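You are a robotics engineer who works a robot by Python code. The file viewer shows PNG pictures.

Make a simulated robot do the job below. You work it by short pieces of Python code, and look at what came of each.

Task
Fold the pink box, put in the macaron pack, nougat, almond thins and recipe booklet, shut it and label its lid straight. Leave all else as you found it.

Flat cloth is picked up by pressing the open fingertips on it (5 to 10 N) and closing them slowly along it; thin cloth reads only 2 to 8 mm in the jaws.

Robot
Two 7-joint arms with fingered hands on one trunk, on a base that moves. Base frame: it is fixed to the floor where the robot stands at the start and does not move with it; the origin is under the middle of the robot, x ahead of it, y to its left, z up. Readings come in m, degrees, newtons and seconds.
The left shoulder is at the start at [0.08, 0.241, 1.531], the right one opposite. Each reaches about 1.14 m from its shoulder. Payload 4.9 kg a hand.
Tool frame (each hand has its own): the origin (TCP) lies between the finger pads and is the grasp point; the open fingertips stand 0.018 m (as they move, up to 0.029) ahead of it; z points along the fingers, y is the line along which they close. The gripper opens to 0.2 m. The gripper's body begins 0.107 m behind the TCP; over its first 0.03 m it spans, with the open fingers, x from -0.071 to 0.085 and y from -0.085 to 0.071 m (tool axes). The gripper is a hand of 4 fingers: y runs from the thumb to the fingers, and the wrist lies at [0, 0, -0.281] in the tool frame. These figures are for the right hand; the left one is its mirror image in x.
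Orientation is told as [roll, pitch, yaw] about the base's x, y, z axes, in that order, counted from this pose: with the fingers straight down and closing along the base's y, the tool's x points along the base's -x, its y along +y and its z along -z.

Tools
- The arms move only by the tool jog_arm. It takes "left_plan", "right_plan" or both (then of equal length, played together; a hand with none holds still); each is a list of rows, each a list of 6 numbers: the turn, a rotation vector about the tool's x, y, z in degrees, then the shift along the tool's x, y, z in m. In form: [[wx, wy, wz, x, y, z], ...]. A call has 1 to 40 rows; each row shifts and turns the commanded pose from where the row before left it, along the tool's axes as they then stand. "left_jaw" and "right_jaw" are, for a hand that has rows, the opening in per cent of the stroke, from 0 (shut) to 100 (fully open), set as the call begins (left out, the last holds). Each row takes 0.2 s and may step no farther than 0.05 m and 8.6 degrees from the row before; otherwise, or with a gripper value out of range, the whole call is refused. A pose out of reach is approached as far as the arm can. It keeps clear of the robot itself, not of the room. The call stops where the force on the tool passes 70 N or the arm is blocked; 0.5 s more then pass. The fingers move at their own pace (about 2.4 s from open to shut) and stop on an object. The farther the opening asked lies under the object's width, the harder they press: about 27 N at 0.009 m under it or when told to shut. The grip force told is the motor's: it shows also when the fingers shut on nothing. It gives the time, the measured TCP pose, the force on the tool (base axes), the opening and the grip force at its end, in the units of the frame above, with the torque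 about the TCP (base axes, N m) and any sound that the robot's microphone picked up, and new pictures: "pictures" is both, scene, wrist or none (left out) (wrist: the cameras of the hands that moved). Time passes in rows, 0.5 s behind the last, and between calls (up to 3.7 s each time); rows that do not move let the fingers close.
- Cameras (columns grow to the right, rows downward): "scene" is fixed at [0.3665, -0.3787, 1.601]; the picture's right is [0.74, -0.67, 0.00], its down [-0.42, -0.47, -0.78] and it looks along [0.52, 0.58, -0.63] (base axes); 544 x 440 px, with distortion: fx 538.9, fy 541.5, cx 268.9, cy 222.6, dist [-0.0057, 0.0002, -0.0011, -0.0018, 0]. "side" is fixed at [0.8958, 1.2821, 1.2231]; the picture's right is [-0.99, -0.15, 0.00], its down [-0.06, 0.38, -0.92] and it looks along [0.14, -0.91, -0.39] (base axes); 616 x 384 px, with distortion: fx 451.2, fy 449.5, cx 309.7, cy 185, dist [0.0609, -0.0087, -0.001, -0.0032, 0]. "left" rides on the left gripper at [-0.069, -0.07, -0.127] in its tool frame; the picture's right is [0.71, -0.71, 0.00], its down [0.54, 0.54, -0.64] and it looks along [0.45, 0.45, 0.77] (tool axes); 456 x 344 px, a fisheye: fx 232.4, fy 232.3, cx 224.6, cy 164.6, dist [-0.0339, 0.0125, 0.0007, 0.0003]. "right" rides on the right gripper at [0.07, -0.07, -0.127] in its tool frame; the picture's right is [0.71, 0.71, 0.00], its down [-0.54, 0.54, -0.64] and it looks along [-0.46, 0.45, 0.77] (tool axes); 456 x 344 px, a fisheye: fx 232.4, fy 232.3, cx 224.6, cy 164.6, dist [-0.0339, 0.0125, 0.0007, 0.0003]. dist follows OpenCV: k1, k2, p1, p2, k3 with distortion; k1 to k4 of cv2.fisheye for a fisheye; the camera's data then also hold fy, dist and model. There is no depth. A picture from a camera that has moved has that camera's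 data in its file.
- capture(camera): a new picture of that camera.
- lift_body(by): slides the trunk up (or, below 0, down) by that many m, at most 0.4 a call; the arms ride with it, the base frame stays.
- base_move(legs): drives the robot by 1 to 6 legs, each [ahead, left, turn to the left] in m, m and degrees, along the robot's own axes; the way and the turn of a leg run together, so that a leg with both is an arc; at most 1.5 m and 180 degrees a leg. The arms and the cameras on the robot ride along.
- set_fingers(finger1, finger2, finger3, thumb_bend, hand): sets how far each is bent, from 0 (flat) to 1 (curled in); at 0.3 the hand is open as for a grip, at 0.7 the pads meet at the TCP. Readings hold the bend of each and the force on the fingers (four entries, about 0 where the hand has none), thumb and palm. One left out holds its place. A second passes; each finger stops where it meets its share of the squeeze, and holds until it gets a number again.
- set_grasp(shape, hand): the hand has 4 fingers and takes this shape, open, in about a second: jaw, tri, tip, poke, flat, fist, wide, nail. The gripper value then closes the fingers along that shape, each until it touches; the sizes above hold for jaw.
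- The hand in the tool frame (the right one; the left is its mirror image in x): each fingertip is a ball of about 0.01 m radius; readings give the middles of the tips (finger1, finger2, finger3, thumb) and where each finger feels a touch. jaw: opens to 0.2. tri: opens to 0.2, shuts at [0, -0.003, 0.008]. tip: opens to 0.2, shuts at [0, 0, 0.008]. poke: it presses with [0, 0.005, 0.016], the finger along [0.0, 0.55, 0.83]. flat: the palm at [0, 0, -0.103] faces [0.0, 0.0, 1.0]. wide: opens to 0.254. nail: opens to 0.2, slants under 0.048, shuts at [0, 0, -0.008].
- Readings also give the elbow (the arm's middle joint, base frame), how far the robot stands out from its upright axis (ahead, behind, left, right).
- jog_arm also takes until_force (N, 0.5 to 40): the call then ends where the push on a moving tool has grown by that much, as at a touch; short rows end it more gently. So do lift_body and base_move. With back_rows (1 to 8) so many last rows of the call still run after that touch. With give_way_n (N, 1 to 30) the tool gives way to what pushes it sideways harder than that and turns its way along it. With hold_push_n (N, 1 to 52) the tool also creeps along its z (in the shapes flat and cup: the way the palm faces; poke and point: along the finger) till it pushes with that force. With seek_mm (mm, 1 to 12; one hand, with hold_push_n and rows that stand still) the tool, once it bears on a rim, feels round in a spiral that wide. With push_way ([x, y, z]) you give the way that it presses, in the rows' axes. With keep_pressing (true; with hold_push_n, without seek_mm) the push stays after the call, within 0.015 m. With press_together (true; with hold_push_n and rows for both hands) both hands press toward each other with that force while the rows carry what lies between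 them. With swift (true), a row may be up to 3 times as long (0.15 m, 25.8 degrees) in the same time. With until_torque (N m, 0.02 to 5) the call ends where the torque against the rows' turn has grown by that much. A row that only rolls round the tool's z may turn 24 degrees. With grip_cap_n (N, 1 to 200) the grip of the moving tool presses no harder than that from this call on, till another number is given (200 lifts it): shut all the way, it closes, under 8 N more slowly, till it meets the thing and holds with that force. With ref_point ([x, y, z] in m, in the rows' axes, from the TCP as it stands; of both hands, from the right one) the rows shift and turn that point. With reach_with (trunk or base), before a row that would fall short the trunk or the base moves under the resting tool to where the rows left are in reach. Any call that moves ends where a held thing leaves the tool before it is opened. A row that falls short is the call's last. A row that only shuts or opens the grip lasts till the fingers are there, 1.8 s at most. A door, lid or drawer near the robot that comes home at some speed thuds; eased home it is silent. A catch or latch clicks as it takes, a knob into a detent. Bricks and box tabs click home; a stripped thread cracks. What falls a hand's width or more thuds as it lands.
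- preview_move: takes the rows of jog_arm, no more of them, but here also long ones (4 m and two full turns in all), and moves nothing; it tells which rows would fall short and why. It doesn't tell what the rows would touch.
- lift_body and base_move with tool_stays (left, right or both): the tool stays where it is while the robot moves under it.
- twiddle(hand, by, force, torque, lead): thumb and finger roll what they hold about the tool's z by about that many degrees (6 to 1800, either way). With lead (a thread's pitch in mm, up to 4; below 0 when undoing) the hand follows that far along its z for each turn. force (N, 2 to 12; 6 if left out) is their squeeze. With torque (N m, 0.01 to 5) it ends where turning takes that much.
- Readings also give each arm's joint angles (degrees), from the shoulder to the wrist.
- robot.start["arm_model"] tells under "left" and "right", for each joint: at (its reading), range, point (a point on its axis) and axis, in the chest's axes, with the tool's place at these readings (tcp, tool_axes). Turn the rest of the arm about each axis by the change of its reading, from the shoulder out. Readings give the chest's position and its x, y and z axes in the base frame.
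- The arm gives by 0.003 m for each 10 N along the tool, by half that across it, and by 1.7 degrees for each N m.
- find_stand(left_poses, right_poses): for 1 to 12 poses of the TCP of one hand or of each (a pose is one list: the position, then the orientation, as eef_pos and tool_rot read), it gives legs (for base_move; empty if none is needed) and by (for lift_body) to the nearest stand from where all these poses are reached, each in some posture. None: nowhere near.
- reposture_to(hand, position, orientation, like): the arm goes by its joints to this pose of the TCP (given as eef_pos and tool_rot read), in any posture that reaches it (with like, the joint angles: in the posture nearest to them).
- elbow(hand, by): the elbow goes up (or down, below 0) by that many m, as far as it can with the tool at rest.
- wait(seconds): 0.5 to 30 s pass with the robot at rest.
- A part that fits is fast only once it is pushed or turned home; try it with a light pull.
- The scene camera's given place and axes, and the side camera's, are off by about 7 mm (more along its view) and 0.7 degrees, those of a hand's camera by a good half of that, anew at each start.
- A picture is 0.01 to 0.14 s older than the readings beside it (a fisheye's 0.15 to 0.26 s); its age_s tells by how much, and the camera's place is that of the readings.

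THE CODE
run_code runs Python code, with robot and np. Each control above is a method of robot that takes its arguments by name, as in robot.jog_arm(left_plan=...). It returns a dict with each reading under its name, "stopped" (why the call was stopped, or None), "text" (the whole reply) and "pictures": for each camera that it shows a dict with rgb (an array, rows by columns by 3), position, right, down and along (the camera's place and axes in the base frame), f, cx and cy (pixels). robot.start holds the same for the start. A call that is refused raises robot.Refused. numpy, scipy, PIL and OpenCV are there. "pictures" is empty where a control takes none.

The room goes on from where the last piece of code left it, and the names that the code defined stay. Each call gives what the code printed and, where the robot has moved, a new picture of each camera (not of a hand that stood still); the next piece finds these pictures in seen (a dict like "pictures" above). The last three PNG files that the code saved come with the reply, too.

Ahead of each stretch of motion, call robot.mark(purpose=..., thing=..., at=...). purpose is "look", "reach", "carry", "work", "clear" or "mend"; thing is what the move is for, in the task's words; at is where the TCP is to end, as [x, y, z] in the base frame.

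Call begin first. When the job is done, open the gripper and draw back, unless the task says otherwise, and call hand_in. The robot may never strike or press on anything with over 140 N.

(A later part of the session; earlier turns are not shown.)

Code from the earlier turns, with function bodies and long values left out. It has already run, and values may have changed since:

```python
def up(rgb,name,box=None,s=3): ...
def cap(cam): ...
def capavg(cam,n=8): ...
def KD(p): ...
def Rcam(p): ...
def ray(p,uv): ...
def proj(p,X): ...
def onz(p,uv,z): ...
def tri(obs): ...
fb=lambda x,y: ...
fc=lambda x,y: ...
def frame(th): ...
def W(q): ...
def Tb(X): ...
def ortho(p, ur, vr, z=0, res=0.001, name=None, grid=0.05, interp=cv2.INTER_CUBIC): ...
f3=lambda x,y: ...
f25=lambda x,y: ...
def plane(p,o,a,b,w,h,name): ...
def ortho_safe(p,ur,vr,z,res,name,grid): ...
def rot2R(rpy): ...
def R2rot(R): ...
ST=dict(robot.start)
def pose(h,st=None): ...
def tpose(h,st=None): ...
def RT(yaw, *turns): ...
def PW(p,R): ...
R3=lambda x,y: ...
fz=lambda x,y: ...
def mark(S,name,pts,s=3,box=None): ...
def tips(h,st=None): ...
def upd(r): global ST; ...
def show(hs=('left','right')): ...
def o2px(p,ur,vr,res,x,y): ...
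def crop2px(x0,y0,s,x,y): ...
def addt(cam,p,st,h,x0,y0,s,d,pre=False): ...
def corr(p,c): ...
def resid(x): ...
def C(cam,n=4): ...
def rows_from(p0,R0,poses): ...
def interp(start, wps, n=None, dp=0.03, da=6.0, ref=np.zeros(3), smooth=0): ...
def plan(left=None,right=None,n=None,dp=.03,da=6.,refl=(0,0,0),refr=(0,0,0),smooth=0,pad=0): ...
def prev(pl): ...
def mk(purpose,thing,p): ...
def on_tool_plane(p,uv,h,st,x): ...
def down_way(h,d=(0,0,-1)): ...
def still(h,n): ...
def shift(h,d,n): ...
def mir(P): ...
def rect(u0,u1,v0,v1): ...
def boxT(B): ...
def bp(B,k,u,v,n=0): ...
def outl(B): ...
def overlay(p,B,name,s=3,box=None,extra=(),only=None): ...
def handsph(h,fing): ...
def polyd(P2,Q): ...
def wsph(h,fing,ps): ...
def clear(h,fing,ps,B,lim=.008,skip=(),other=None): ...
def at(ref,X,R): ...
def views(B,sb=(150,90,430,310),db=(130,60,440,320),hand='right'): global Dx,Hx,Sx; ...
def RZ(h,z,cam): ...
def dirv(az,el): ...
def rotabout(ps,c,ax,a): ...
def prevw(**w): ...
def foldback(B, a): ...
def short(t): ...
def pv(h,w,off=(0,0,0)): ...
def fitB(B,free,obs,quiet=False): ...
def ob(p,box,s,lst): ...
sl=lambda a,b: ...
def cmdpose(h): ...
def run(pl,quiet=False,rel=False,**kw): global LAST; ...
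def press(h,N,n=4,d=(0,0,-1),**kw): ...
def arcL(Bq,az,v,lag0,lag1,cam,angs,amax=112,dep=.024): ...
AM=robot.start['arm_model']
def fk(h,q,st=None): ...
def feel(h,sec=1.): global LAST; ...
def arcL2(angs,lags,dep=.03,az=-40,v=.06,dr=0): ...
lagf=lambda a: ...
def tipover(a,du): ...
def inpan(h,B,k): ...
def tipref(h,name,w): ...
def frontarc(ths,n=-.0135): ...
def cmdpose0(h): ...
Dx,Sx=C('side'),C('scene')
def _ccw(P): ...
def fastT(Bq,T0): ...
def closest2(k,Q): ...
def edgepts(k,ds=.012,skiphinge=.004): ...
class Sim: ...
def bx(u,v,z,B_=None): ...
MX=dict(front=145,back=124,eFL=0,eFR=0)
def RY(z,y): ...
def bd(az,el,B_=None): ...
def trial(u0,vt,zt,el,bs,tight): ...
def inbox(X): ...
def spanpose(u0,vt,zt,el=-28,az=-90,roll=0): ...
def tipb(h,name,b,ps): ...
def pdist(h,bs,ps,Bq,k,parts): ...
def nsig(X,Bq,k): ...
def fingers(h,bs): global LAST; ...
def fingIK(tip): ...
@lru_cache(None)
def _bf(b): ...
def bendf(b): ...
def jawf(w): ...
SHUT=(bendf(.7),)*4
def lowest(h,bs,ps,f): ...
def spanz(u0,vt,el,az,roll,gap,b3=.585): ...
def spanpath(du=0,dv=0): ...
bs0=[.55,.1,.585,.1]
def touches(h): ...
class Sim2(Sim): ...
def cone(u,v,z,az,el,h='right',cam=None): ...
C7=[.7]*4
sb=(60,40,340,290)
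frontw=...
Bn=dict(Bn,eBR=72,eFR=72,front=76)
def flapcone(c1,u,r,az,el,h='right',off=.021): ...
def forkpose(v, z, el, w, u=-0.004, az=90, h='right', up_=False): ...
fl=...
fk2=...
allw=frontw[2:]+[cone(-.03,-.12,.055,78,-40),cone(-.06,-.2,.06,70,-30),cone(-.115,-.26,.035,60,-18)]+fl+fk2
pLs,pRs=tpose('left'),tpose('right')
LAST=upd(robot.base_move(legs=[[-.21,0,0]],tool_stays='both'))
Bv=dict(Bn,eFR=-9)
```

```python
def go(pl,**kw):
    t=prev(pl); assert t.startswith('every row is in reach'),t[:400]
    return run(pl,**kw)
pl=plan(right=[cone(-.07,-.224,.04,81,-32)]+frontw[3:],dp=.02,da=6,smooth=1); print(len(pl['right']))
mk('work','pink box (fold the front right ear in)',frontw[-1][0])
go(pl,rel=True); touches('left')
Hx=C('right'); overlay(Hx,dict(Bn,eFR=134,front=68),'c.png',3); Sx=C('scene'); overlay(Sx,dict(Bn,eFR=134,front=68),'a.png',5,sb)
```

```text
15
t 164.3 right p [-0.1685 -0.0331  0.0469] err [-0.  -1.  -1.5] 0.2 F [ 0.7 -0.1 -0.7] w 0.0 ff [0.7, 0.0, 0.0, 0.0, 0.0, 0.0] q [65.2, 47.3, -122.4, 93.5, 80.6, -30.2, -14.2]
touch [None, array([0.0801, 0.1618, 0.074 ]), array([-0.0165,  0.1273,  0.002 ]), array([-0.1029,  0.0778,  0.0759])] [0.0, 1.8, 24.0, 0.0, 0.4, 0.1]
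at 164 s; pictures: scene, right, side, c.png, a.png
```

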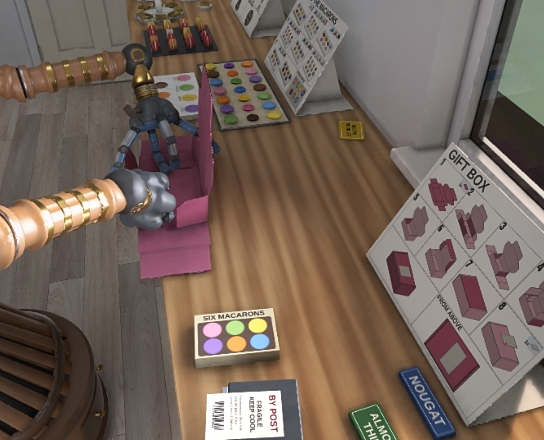

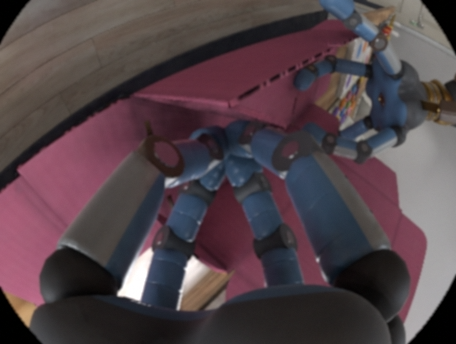

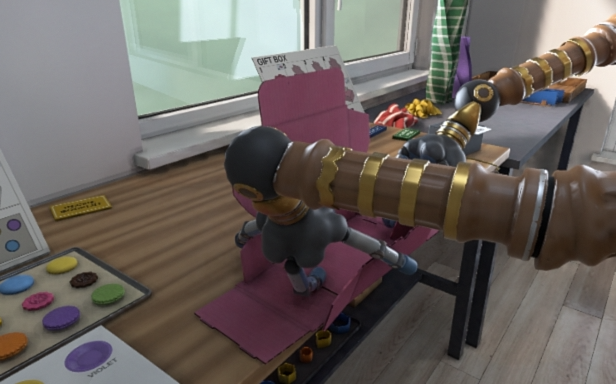

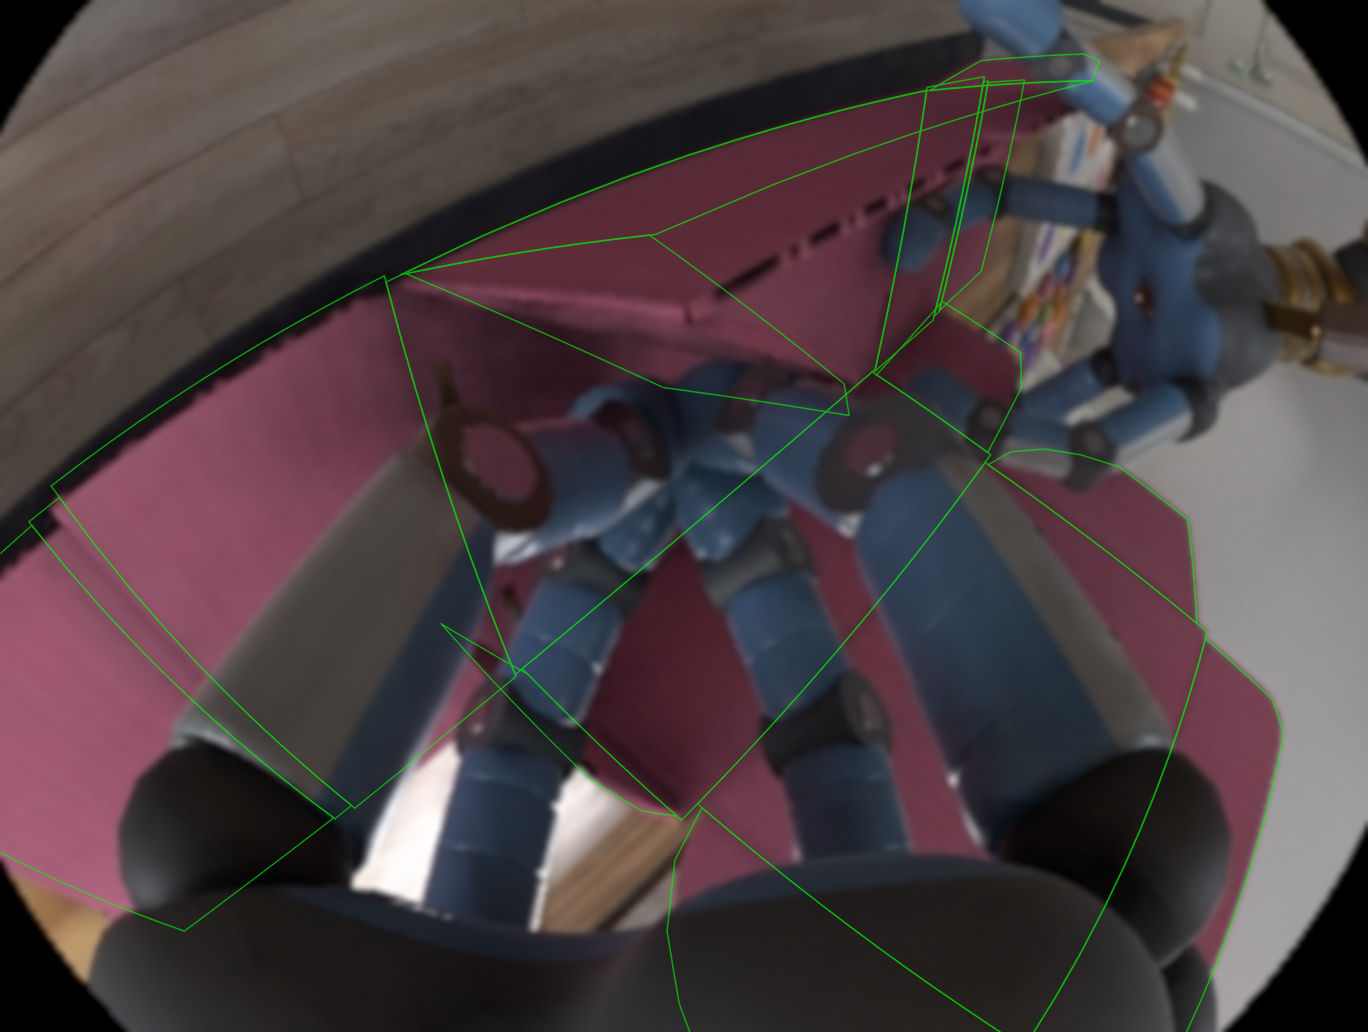

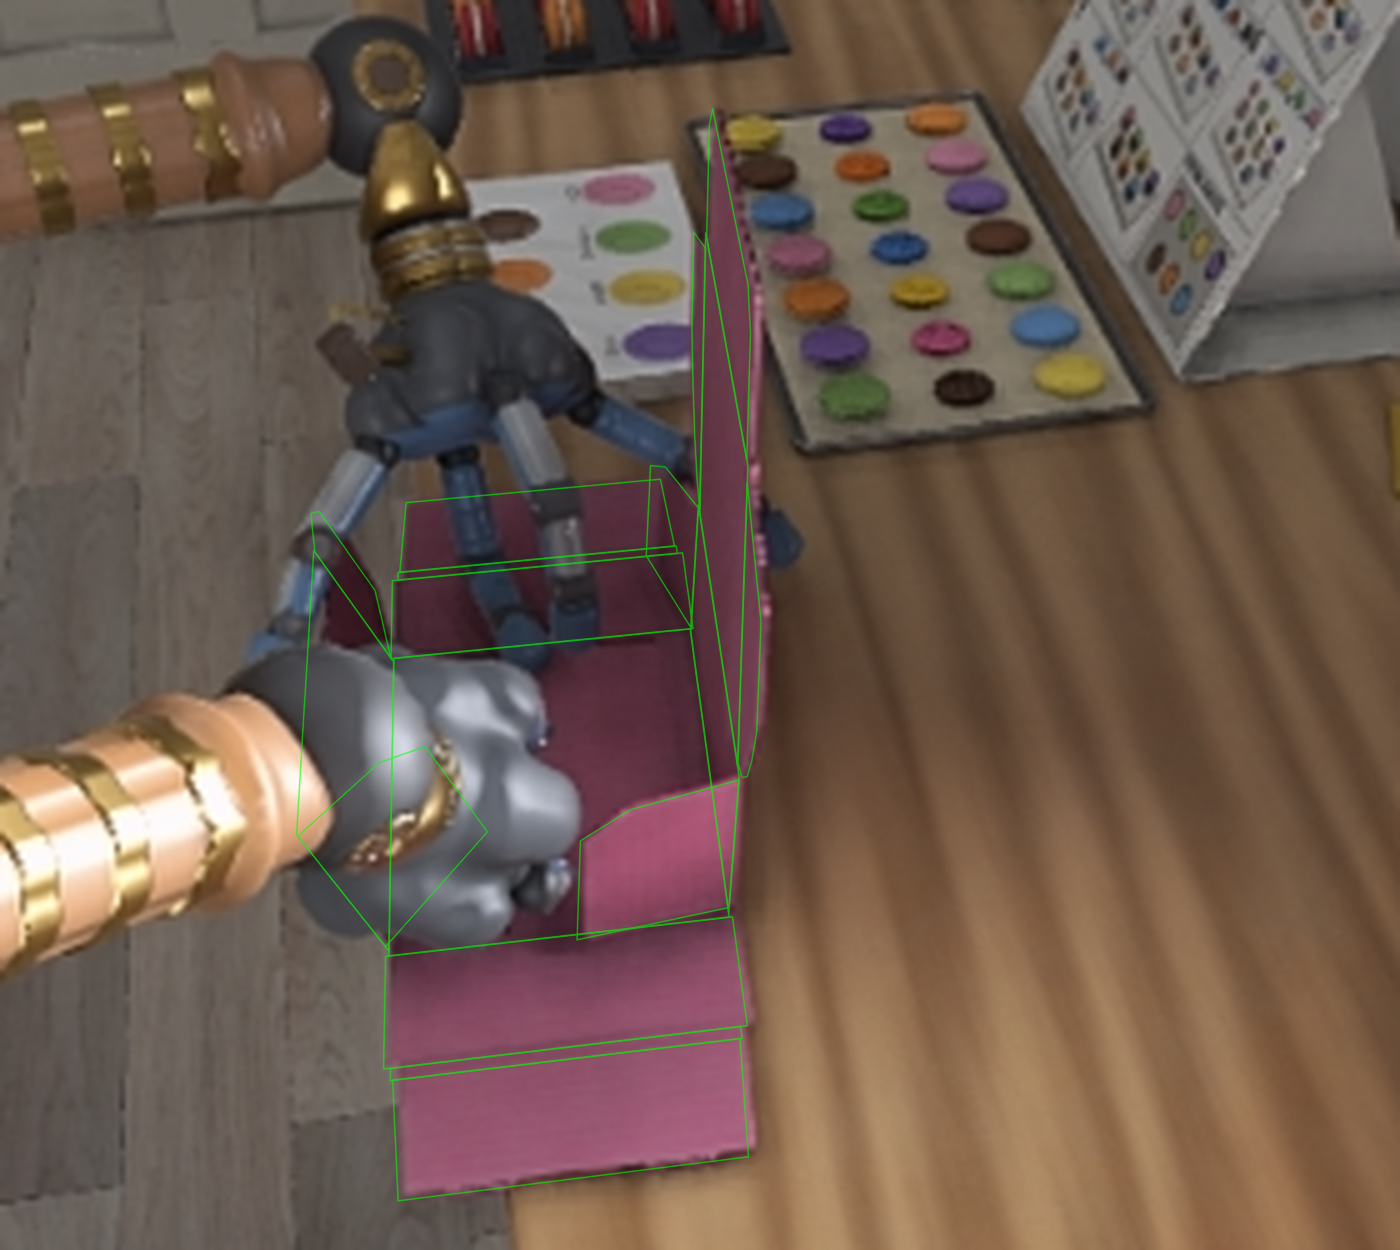

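```python
B=Bn=dict(Bn,u=-.1292,yaw=-3.45,back=81,lid=2); T0=boxT(B)['base']
exitw=[cone(-.028,-.12,.052,78,-40),cone(-.05,-.19,.058,72,-32),cone(-.10,-.245,.045,63,-21),cone(-.122,-.272,.01,57,-12),cone(-.115,-.272,-.022,55,-9)]
fl=[flapcone(-3,-.068,.135,55,-8),flapcone(6,-.066,.135,56,-8),flapcone(18,-.062,.135,59,-8),flapcone(32,-.05,.135,64,-8),flapcone(45,-.035,.132,70,-8)]
def tablecl(h,bs,ps):
    X,r,N=wsph(h,[bendf(b) for b in bs],ps); d=np.hypot(np.maximum(-.179-X[:,0],0),np.maximum(np.maximum(X[:,2],-.04-X[:,2]),0))-r; j=d.argmin(); return '%s %.0f'%(N[j],d[j]*1000)
for ps in exitw+fl[:3]: print(inbox(ps[0]).round(3),tablecl('right',C7,ps),[c for c in clear('right',SHUT,ps,Bn,.008) if 'table' not in c])
fk1=[forkpose(.212,.047,-8,.085,u=-.022,az=76),forkpose(.175,.052,-8,.085,u=-.012,az=82),forkpose(.144,.054,-8,.085,az=87)]
fk2=[forkpose(.1385,z,el,.085) for z,el in((.053,-20),(.052,-32),(.051,-45),(.049,-58),(.047,-70),(.044,-85))]
fk3=[forkpose(.1385,.042,-87,w) for w in (.07,.055,.04,.03,.024)]
s=Sim2(Bn,dict(MX,eBL=20,eFR=137,eBR=137),['front','back','eFR','eBR','oR','tR','iR'],pairs=[('eFR','oR'),('eBR','oR'),('eFR','iR'),('eBR','iR'),('eFR','tR'),('eBR','tR'),('iR','front'),('iR','back'),('iR','wR')],rho=8.3); s.lo={'back':81}
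bw=lambda w:[.7-w/.5]*4
s.go([{'right':(C7,ps)} for ps in exitw[-1:]+fl]+[{'right':(bw(w),ps)} for w,ps in zip((.05,.085,.085),fk1)],ds=.002)
for a in np.linspace(0,1,6): s.lo={'back':81+6*a,'front':76+11*a}; s.go([{'right':(bw(.085),fk1[-1])}])
s.go([{'right':(bw(.085),ps)} for ps in fk2]+[{'right':(bw(w),ps)} for w,ps in zip((.07,.055,.04,.03,.024),fk3)],ds=.0015)
for ps in fk2: print([c for c in clear('right',[jawf(.085)]*4,ps,dict(Bn,front=87,back=87,lid=2),.012,skip=('oR','tR','iR'),other=('left',[bendf(b) for b in bs0],tpose('left')))])
```

```text
[-0.029 -0.126  0.057] th2 34 ['f11-eFR(in) -2', 'f12-eFR(in) 2', 'f31-eFR(out) -5', 'f32-eFR(out) -9', 'th1-eFR(out) -2', 'th2-eFR(out) -11']
[-0.052 -0.196  0.062] f32 42 []
[-0.103 -0.252  0.048] f31 58 []
[-0.126 -0.279  0.012] f32 71 []
[-0.12  -0.278 -0.021] f22 64 []
[-0.073 -0.264 -0.026] f22 16 ['f12-iR(out) 6', 'f21-iR(out) -9', 'f22-iR(out) -7']
[-0.07  -0.267 -0.005] f22 14 ['f12-iR(out) -12', 'f21-iR(in) 4', 'f22-iR(in) -11', 'f32-iR(out) 1', 'th2-iR(out) 2']
[-0.066 -0.265  0.024] f31 13 ['f31-iR(in) -4', 'f32-iR(in) -4', 'th1-iR(in) 2', 'th2-iR(in) -2']
0 front=75 back=81 eFR=71 eBR=71 oR=-0 tR=0 iR=0 |  | F [0. 0. 0.]
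1 front=75 back=81 eFR=71 eBR=71 oR=2 tR=2 iR=2 | Rf21>iR:0.3 | F [-0.1 -0.1 -0.3]
2 front=75 back=81 eFR=71 eBR=71 oR=7 tR=4 iR=4 | Rf21>iR:0.6 | F [-0.2 -0.3 -0.6]
3 front=75 back=81 eFR=71 eBR=71 oR=15 tR=5 iR=5 | Rf12>iR:1.5 | F [-1.   0.  -1.2]
4 front=75 back=81 eFR=71 eBR=71 oR=29 tR=6 iR=5 | Rf11>iR:0.6 Rf12>iR:0.6 | F [-0.5 -0.4 -1. ]
5 front=75 back=81 eFR=71 eBR=76 oR=41 tR=5 iR=5 | Rf12>iR:1.2 eBR>oR:0.2 | F [-0.5 -0.8 -0.9]
6 front=73 back=81 eFR=77 eBR=82 oR=57 tR=5 iR=4 | Rf12>iR:1.2 eFR>oR:0.1 eBR>oR:0.2 | F [ 0.1 -1.  -0.9]
7 front=73 back=81 eFR=84 eBR=86 oR=76 tR=5 iR=4 | Rf12>iR:1.2 eFR>oR:0.2 eBR>oR:0.2 | F [ 0.1 -1.2 -0.5]
8 front=73 back=81 eFR=88 eBR=88 oR=89 tR=5 iR=4 | Rf12>iR:1.3 eFR>oR:0.2 eBR>oR:0.2 | F [-0.5 -1.2 -0. ]
0 front=76 back=81 eFR=88 eBR=88 oR=89 tR=5 iR=4 | Rf12>iR:1.3 eFR>oR:0.2 eBR>oR:0.2 | F [-0.1 -1.3  0.1]
0 front=78 back=82 eFR=88 eBR=88 oR=89 tR=5 iR=4 | Rf12>iR:1.3 eFR>oR:0.2 eBR>oR:0.2 | F [-0.1 -1.2  0.2]
0 front=80 back=83 eFR=88 eBR=88 oR=89 tR=5 iR=4 | Rf12>iR:1.3 eFR>oR:0.2 eBR>oR:0.2 | F [-0.1 -1.2  0.2]
0 front=82 back=84 eFR=88 eBR=88 oR=89 tR=5 iR=4 | Rf12>iR:1.2 eFR>oR:0.2 eBR>oR:0.2 | F [-0.1 -1.2  0.2]
0 front=85 back=85 eFR=89 eBR=89 oR=89 tR=5 iR=4 | Rf12>iR:1.2 eFR>oR:0.2 eBR>oR:0.2 | F [-0.1 -1.2  0.2]
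0 front=87 back=87 eFR=89 eBR=89 oR=89 tR=5 iR=4 | Rf12>iR:1.2 eFR>oR:0.2 eBR>oR:0.2 | F [-0.1 -1.2  0.2]
0 front=87 back=87 eFR=92 eBR=92 oR=92 tR=16 iR=10 | Rf12>iR:1.6 Rf22>iR:1.6 eFR>oR:1.7 eBR>oR:1.7 | F [-0.1 -3.3  0.8]
1 front=87 back=87 eFR=91 eBR=91 oR=91 tR=39 iR=10 | Rf12>iR:1.7 Rf22>iR:1.7 eFR>oR:1.6 eBR>oR:1.6 | F [-0.2 -3.1  1.9]
2 front=87 back=87 eFR=90 eBR=90 oR=91 tR=62 iR=10 | Rf12>iR:1.7 Rf22>iR:1.7 eFR>oR:1.2 eBR>oR:1.2 | F [-0.1 -2.1  2.8]
3 front=87 back=87 eFR=90 eBR=90 oR=91 tR=83 iR=10 | Rf12>iR:1.6 Rf22>iR:1.6 eFR>oR:0.5 eBR>oR:0.4 eFR>tR:0.2 eBR>tR:1.6 | F [-0.1 -0.9  3.2]
4 front=87 back=87 eFR=89 eBR=89 oR=91 tR=89 iR=22 | Rf12>iR:1.6 Rf22>iR:1.6 eFR>oR:0.3 eBR>oR:0.3 eFR>tR:5.1 eBR>tR:6.8 | F [0.  0.1 3.4]
5 front=87 back=87 eFR=89 eBR=89 oR=89 tR=89 iR=42 | Rf12>iR:1.2 Rf22>iR:1.2 eFR>oR:0.3 eBR>oR:0.3 eFR>tR:2.0 eBR>tR:3.2 | F [0.1 0.9 2.5]
6 front=87 back=87 eFR=88 eBR=88 oR=87 tR=90 iR=53 | Rf12>iR:1.3 Rf22>iR:1.3 eFR>oR:0.4 eBR>oR:0.5 eFR>iR:1.1 eBR>iR:1.8 | F [0.1 2.3 1.4]
7 front=87 back=87 eFR=88 eBR=88 oR=87 tR=88 iR=64 | Rf12>iR:1.6 Rf22>iR:1.6 eFR>oR:0.5 eBR>oR:0.6 eFR>iR:1.5 eBR>iR:2.2 | F [0.2 3.1 0.9]
8 front=87 back=87 eFR=88 eBR=88 oR=87 tR=88 iR=78 | Rf12>iR:1.9 Rf22>iR:1.9 eFR>oR:0.6 eBR>oR:0.6 eFR>iR:1.9 eBR>iR:2.2 | F [0.2 3.8 0.4]
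9 front=87 back=87 eFR=88 eBR=88 oR=88 tR=88 iR=88 | Rf12>iR:2.1 Rf22>iR:2.1 eFR>oR:0.6 eBR>oR:0.6 eFR>iR:2.1 eBR>iR:2.2 | F [0.3 4.2 0.1]
10 front=87 back=87 eFR=88 eBR=88 oR=88 tR=89 iR=93 | Rf12>iR:18.8 Rf22>iR:18.8 eFR>oR:3.5 eBR>oR:3.5 eFR>iR:19.2 eBR>iR:19.0 | F [ 2.3 37.5  0.5]
['th2-eFR(out) -7', 'f32-eBR(out) -10']
['th2-eFR(out) -7', 'f32-eBR(out) -10']
['th2-eFR(out) -7', 'f32-eBR(out) -10']
['th2-eFR(out) -7', 'f32-eBR(out) -10']
['th2-eFR(out) -7', 'f31-eBR(out) 10', 'f32-eBR(out) -10']
['th1-eFR(out) 8', 'th2-eFR(out) -7', 'f31-eBR(out) 5', 'f32-eBR(out) -10']
at 164 s; pictures: none, as the robot has not moved
```

```python
exitw=[cone(-.028,-.12,.052,78,-40),cone(-.05,-.19,.058,72,-32),cone(-.10,-.245,.045,63,-21),cone(-.122,-.27,.01,57,-13),cone(-.112,-.27,-.028,55,-9)]
fl=[flapcone(-5,-.066,.135,55,-8),flapcone(5,-.063,.135,56,-8),flapcone(18,-.058,.135,59,-8),flapcone(32,-.048,.135,64,-8),flapcone(45,-.035,.132,70,-8)]
pl=plan(right=exitw+fl,dp=.022,da=6,smooth=1); print(len(pl['right']))
for ps in pl['right'][8:20]: print(inbox(ps[0]).round(3),tablecl('right',C7,ps),[c for c in clear('right',SHUT,ps,Bn,.006) if 'table' not in c])
mk('work','pink box (raise the right side wall)',fl[-1][0])
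go(pl,rel=True); touches('left'); touches('right')
Bv=dict(Bn,oR=42,tR=5,iR=5); views(Bv,sb=(60,40,340,290),db=(180,60,500,384),hand='right')
```

```text
21
[-0.105 -0.253  0.042] f31 56 []
[-0.116 -0.265  0.029] f32 62 []
[-0.122 -0.273  0.012] f32 66 []
[-0.121 -0.276 -0.007] f22 65 []
[-0.112 -0.275 -0.022] f22 56 []
[-0.095 -0.27  -0.029] f22 39 ['f21-iR(out) 3', 'f22-iR(out) 3']
[-0.078 -0.266 -0.026] f22 22 ['f21-iR(out) -8', 'f22-iR(out) -8']
[-0.069 -0.265 -0.013] f22 13 ['f11-iR(in) 5', 'f12-iR(out) -7', 'f21-iR(in) -5', 'f22-iR(out) -11']
[-0.065 -0.265  0.007] f32 9 ['f12-iR(in) -1', 'f22-iR(in) 0', 'f31-iR(out) -2', 'f32-iR(out) -10', 'th1-iR(out) 6', 'th2-iR(out) -9']
[-0.06  -0.263  0.027] f31 9 ['f31-iR(in) -2', 'f32-iR(in) -2', 'th1-iR(in) -1', 'th2-iR(in) -2']
[-0.054 -0.258  0.047] f30 15 []
[-0.046 -0.25   0.064] f30 28 []
t 169.1 right p [-0.1812 -0.1775  0.0818] err [0.1 2.4 1.2] 0.2 F [ 0.7 -0.5  0.2] w 0.0 ff [0.5, 0.0, 0.0, 0.0, 0.0, 0.1] q [92.7, 38.6, -124.0, 75.9, 143.4, -52.5, -82.5]
touch [None, array([0.0839, 0.1612, 0.0721]), array([-0.0147,  0.1273,  0.0029]), None] [0.0, 2.5, 22.3, 0.1, 0.0, 0.1]
touch [array([-0.0608, -0.2275,  0.11  ]), None, None, None] [0.5, 0.0, 0.0, 0.0, 0.0, 0.1]
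at 169 s; pictures: scene, right, side, a.png, b.png, c.png
```

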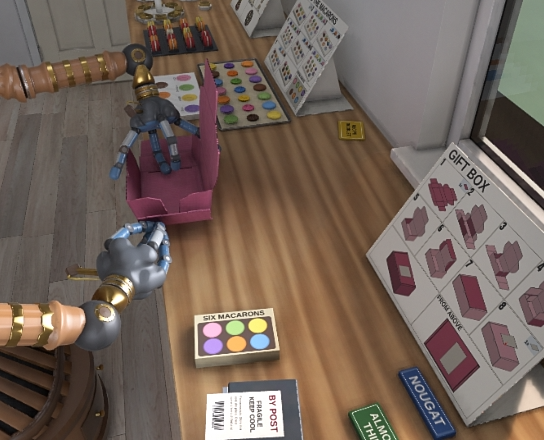

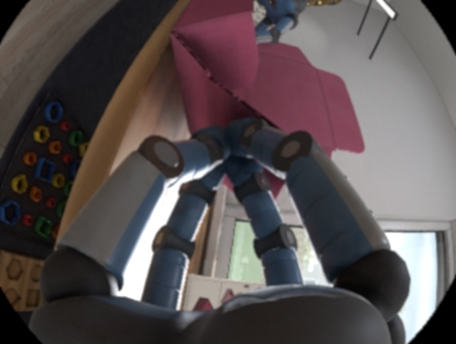

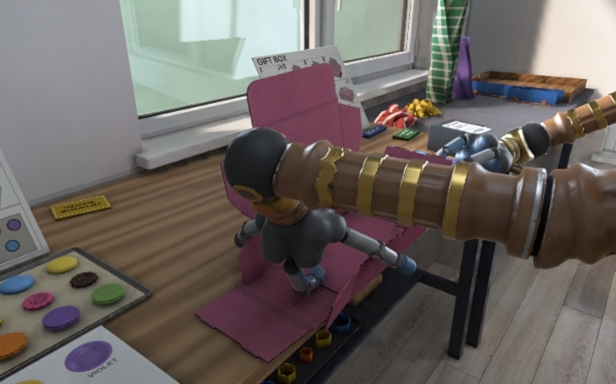

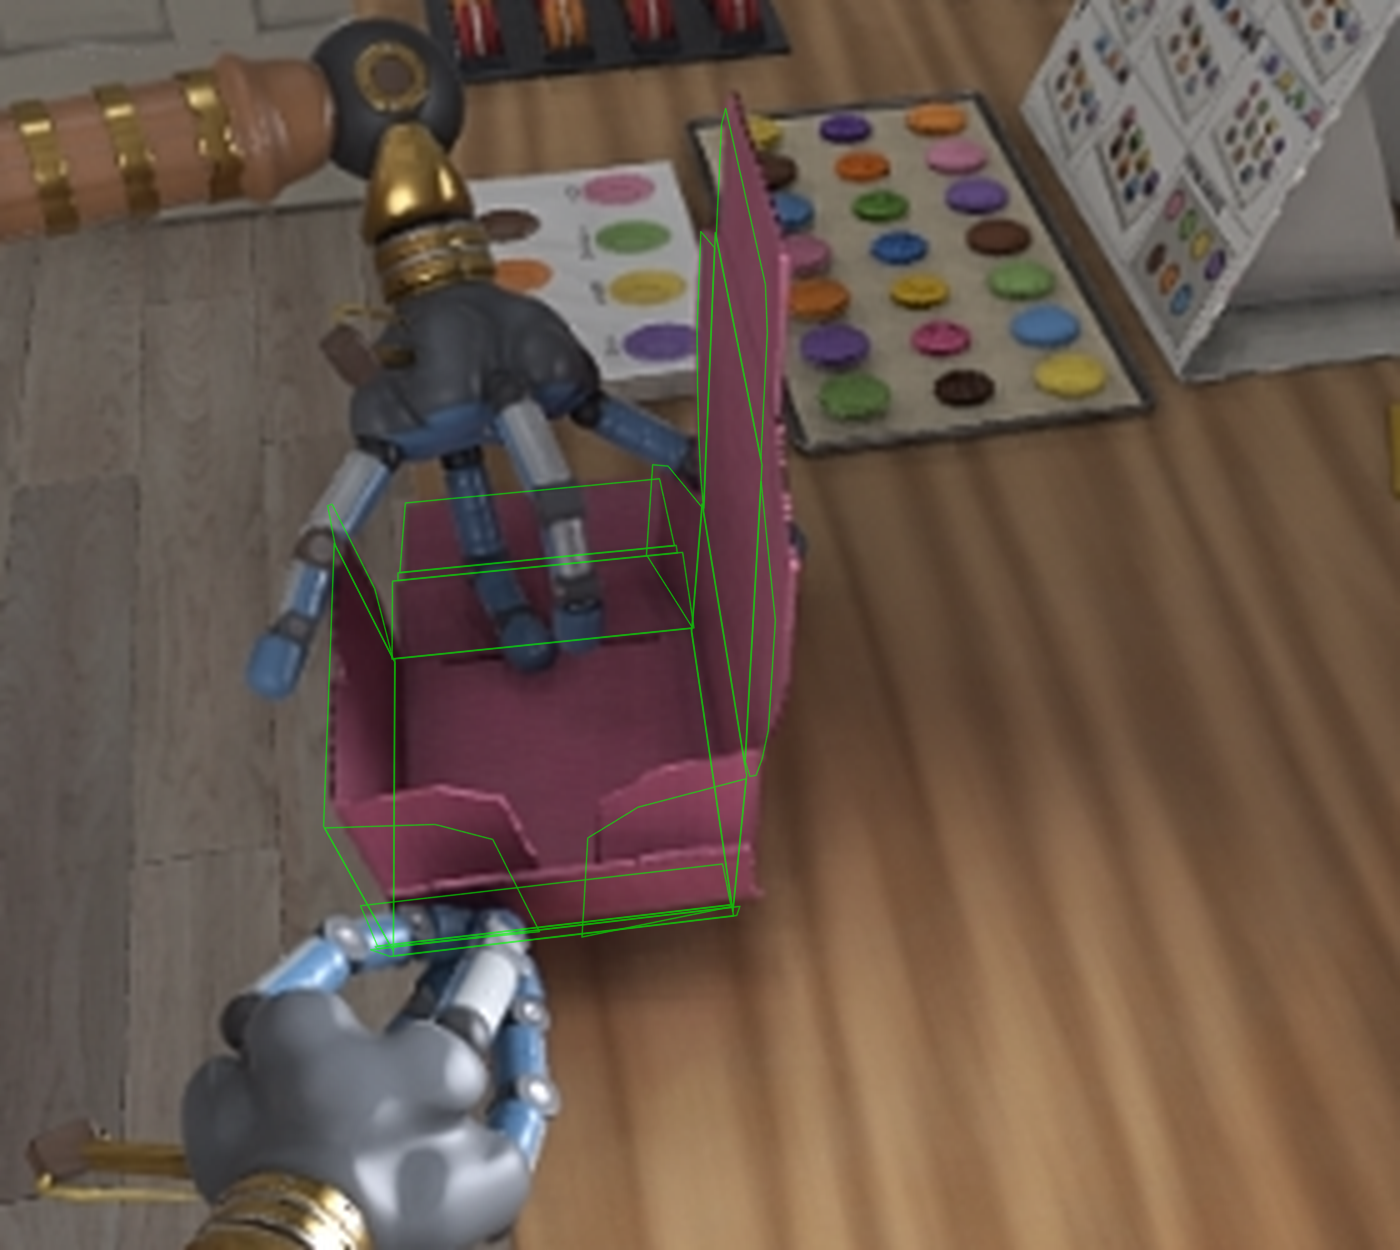

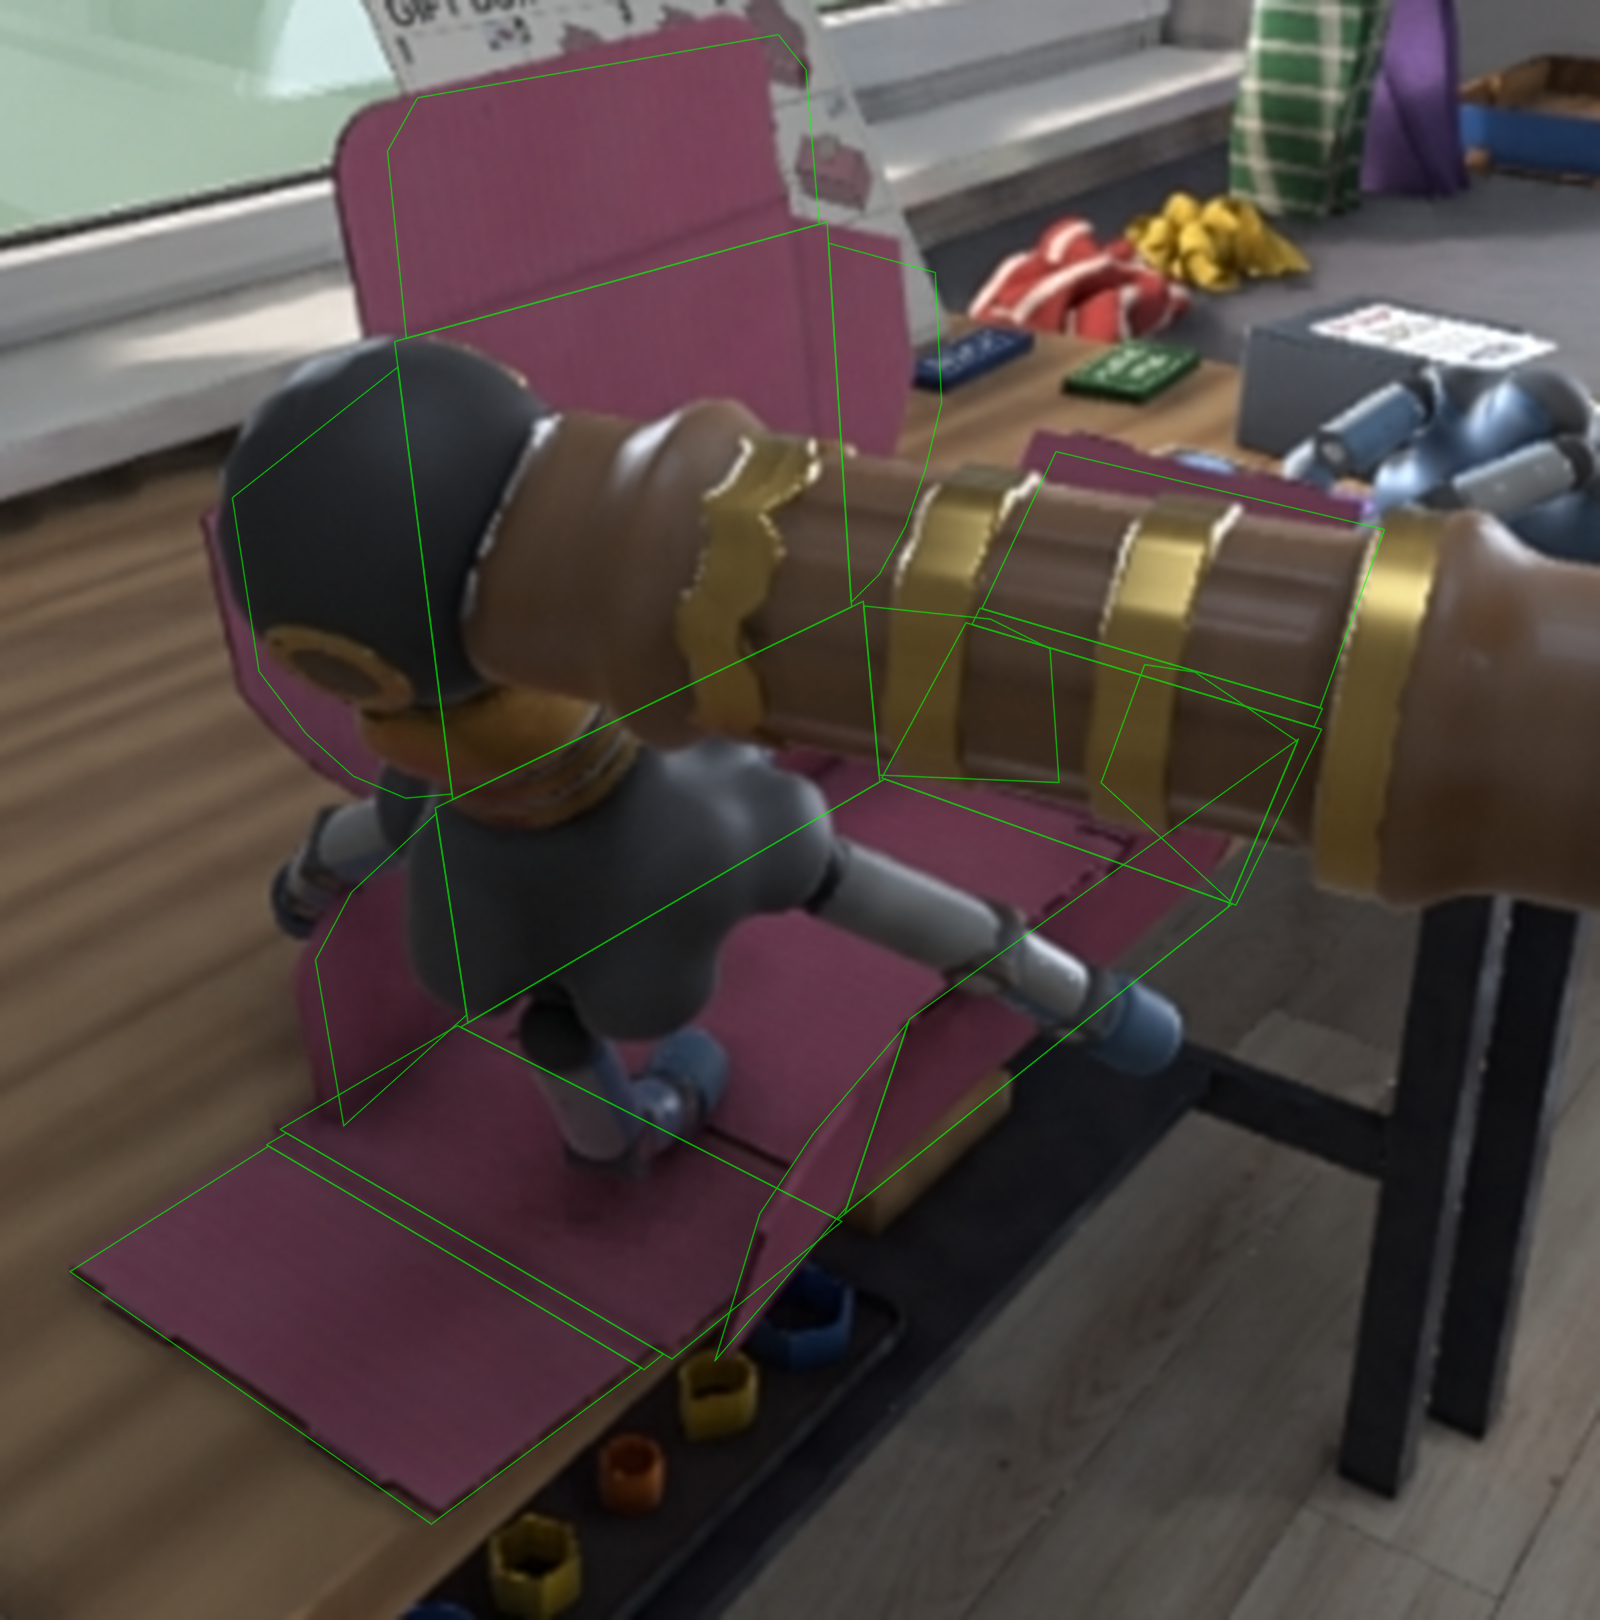

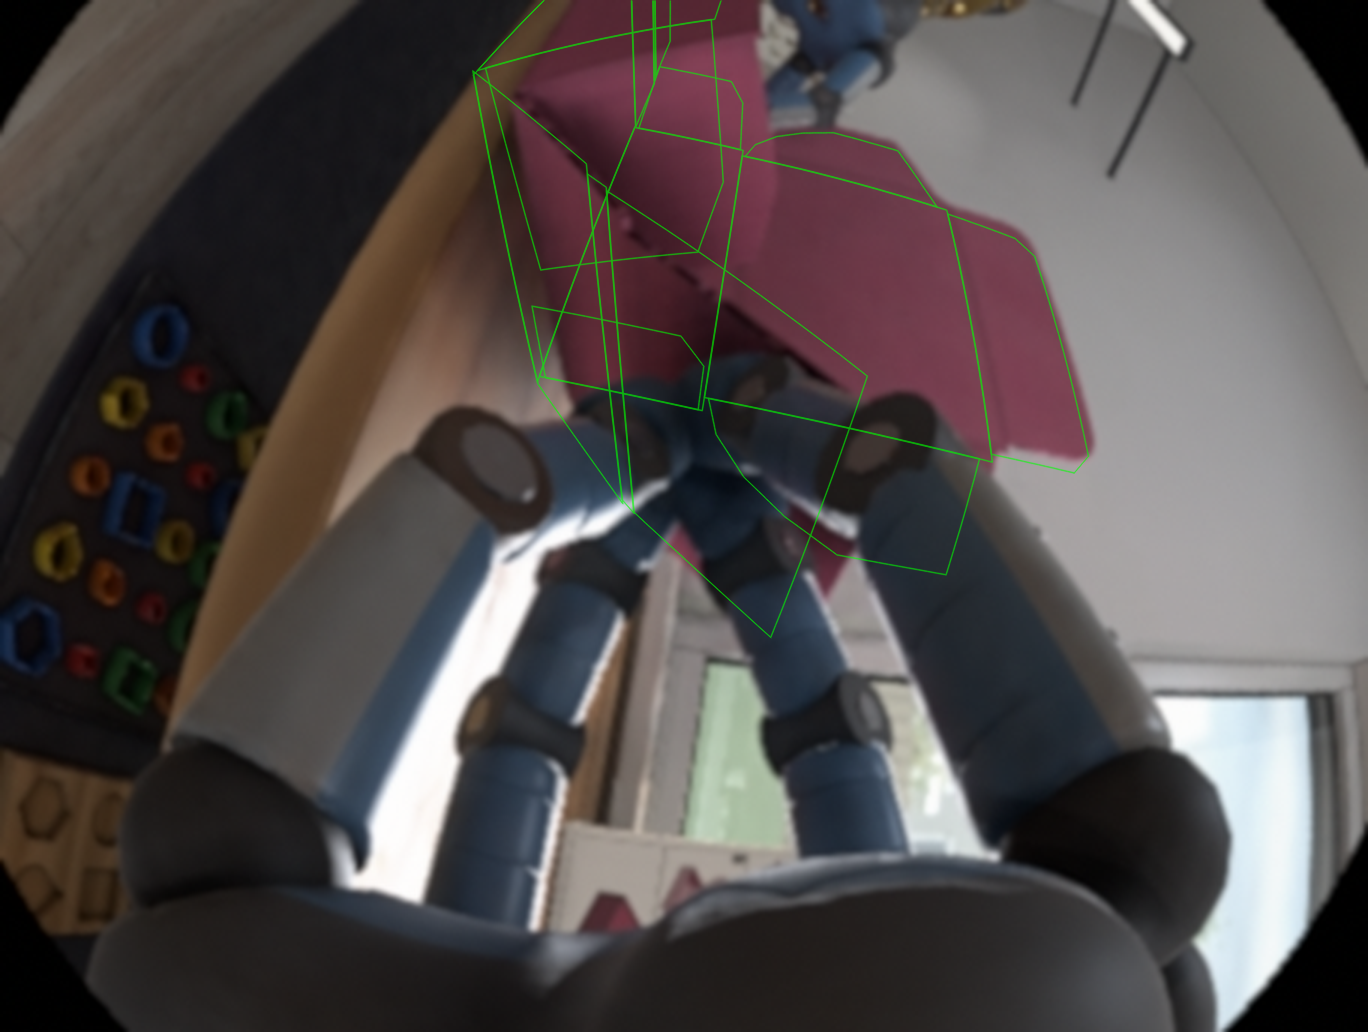

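```python
sb=(60,40,340,290); db=(180,60,500,384)
obs=ob(Sx,sb,5,[((470,660),('base',-.042,.116,.001)),((631,639),('base',.042,.116,.001)),((336,803),('front',-.156,-.12,0)),((760,752),('back',.157,-.12,0)),((388,893),('iR',-.073,-.284,0)),((750,848),('iR',.073,-.284,0)),((762,892),('oR',.08,-.201,0))])
obs+=ob(Dx,db,5,[((1034,433),('iR',.073,-.284,0)),((899,240),('wR',.279,-.182,0)),((790,214),('lid',.311,-.112,0))])
obs+=ob(Hx,(0,0),3,[((515,92),('base',-.0785,-.1235,0)),((995,470),('lid',.311,-.112,0))])
Bv=fitB(dict(Bv,rx=-4,z=.008),['u','v','z','yaw','rx','ry','oR','iR','back','front'],obs)
```

```text
{'u': -0.1246, 'v': 0.0538, 'z': 0.0069, 'yaw': -2.7, 'rx': -1.9, 'ry': 2.0, 'oR': 39.2, 'iR': 4.3, 'back': 81.3, 'front': 74.8} px [1.5 0.5 0.6 1.2 1.  1.1 0.6 0.9 1.4 2.5 1.1 1.6]
at 169 s; pictures: none, as the robot has not moved
```

```python
B=Bn=dict(Bn,u=-.1258,v=.0555,yaw=-2.6); T0=boxT(B)['base']
fk1=[forkpose(.222,.052,-8,.085,u=-.026,az=74),forkpose(.19,.054,-8,.085,u=-.016,az=80),forkpose(.158,.055,-8,.085,u=-.006,az=86)]
pl={'right':interp(tpose('right'),fk1[:1],n=5)+interp(fk1[0],fk1[1:],n=6)}
mk('work','pink box (raise the right side wall)',fk1[-1][0])
go(pl,rel=True,right_jaw=42.5,grip_cap_n=200); touches('left'); touches('right'); print(inbox(Tb(tips('right'))).round(4))
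Bv=dict(Bn,oR=82,tR=5,iR=5,eFR=86,eBR=86); views(Bv,sb=(60,40,340,290),db=(180,60,500,384),hand='right')
```

```text
t 171.8 right p [-0.1399 -0.1068  0.0924] err [-0.6 -2.  -0.8] 0.2 F [-0.6 -0.9 -0.2] w 0.0845 ff [0.9, 0.0, 0.1, 0.0, 0.0, 0.2] q [66.9, 37.8, -107.2, 63.6, 139.5, -63.8, -75.8]
touch [None, array([0.0808, 0.1594, 0.0728]), array([-0.017 ,  0.1271,  0.0031]), None] [0.0, 3.3, 22.9, 0.0, 0.0, 0.0]
touch [array([-0.0359, -0.1348,  0.129 ]), None, None, None] [0.9, 0.0, 0.1, 0.0, 0.0, 0.2]
[[-0.0425 -0.148   0.1264]
 [ 0.0309 -0.1525  0.128 ]
 [ 0.0308 -0.1631  0.0549]
 [-0.0436 -0.1574  0.0553]]
at 172 s; pictures: scene, right, side, a.png, b.png, c.png
```

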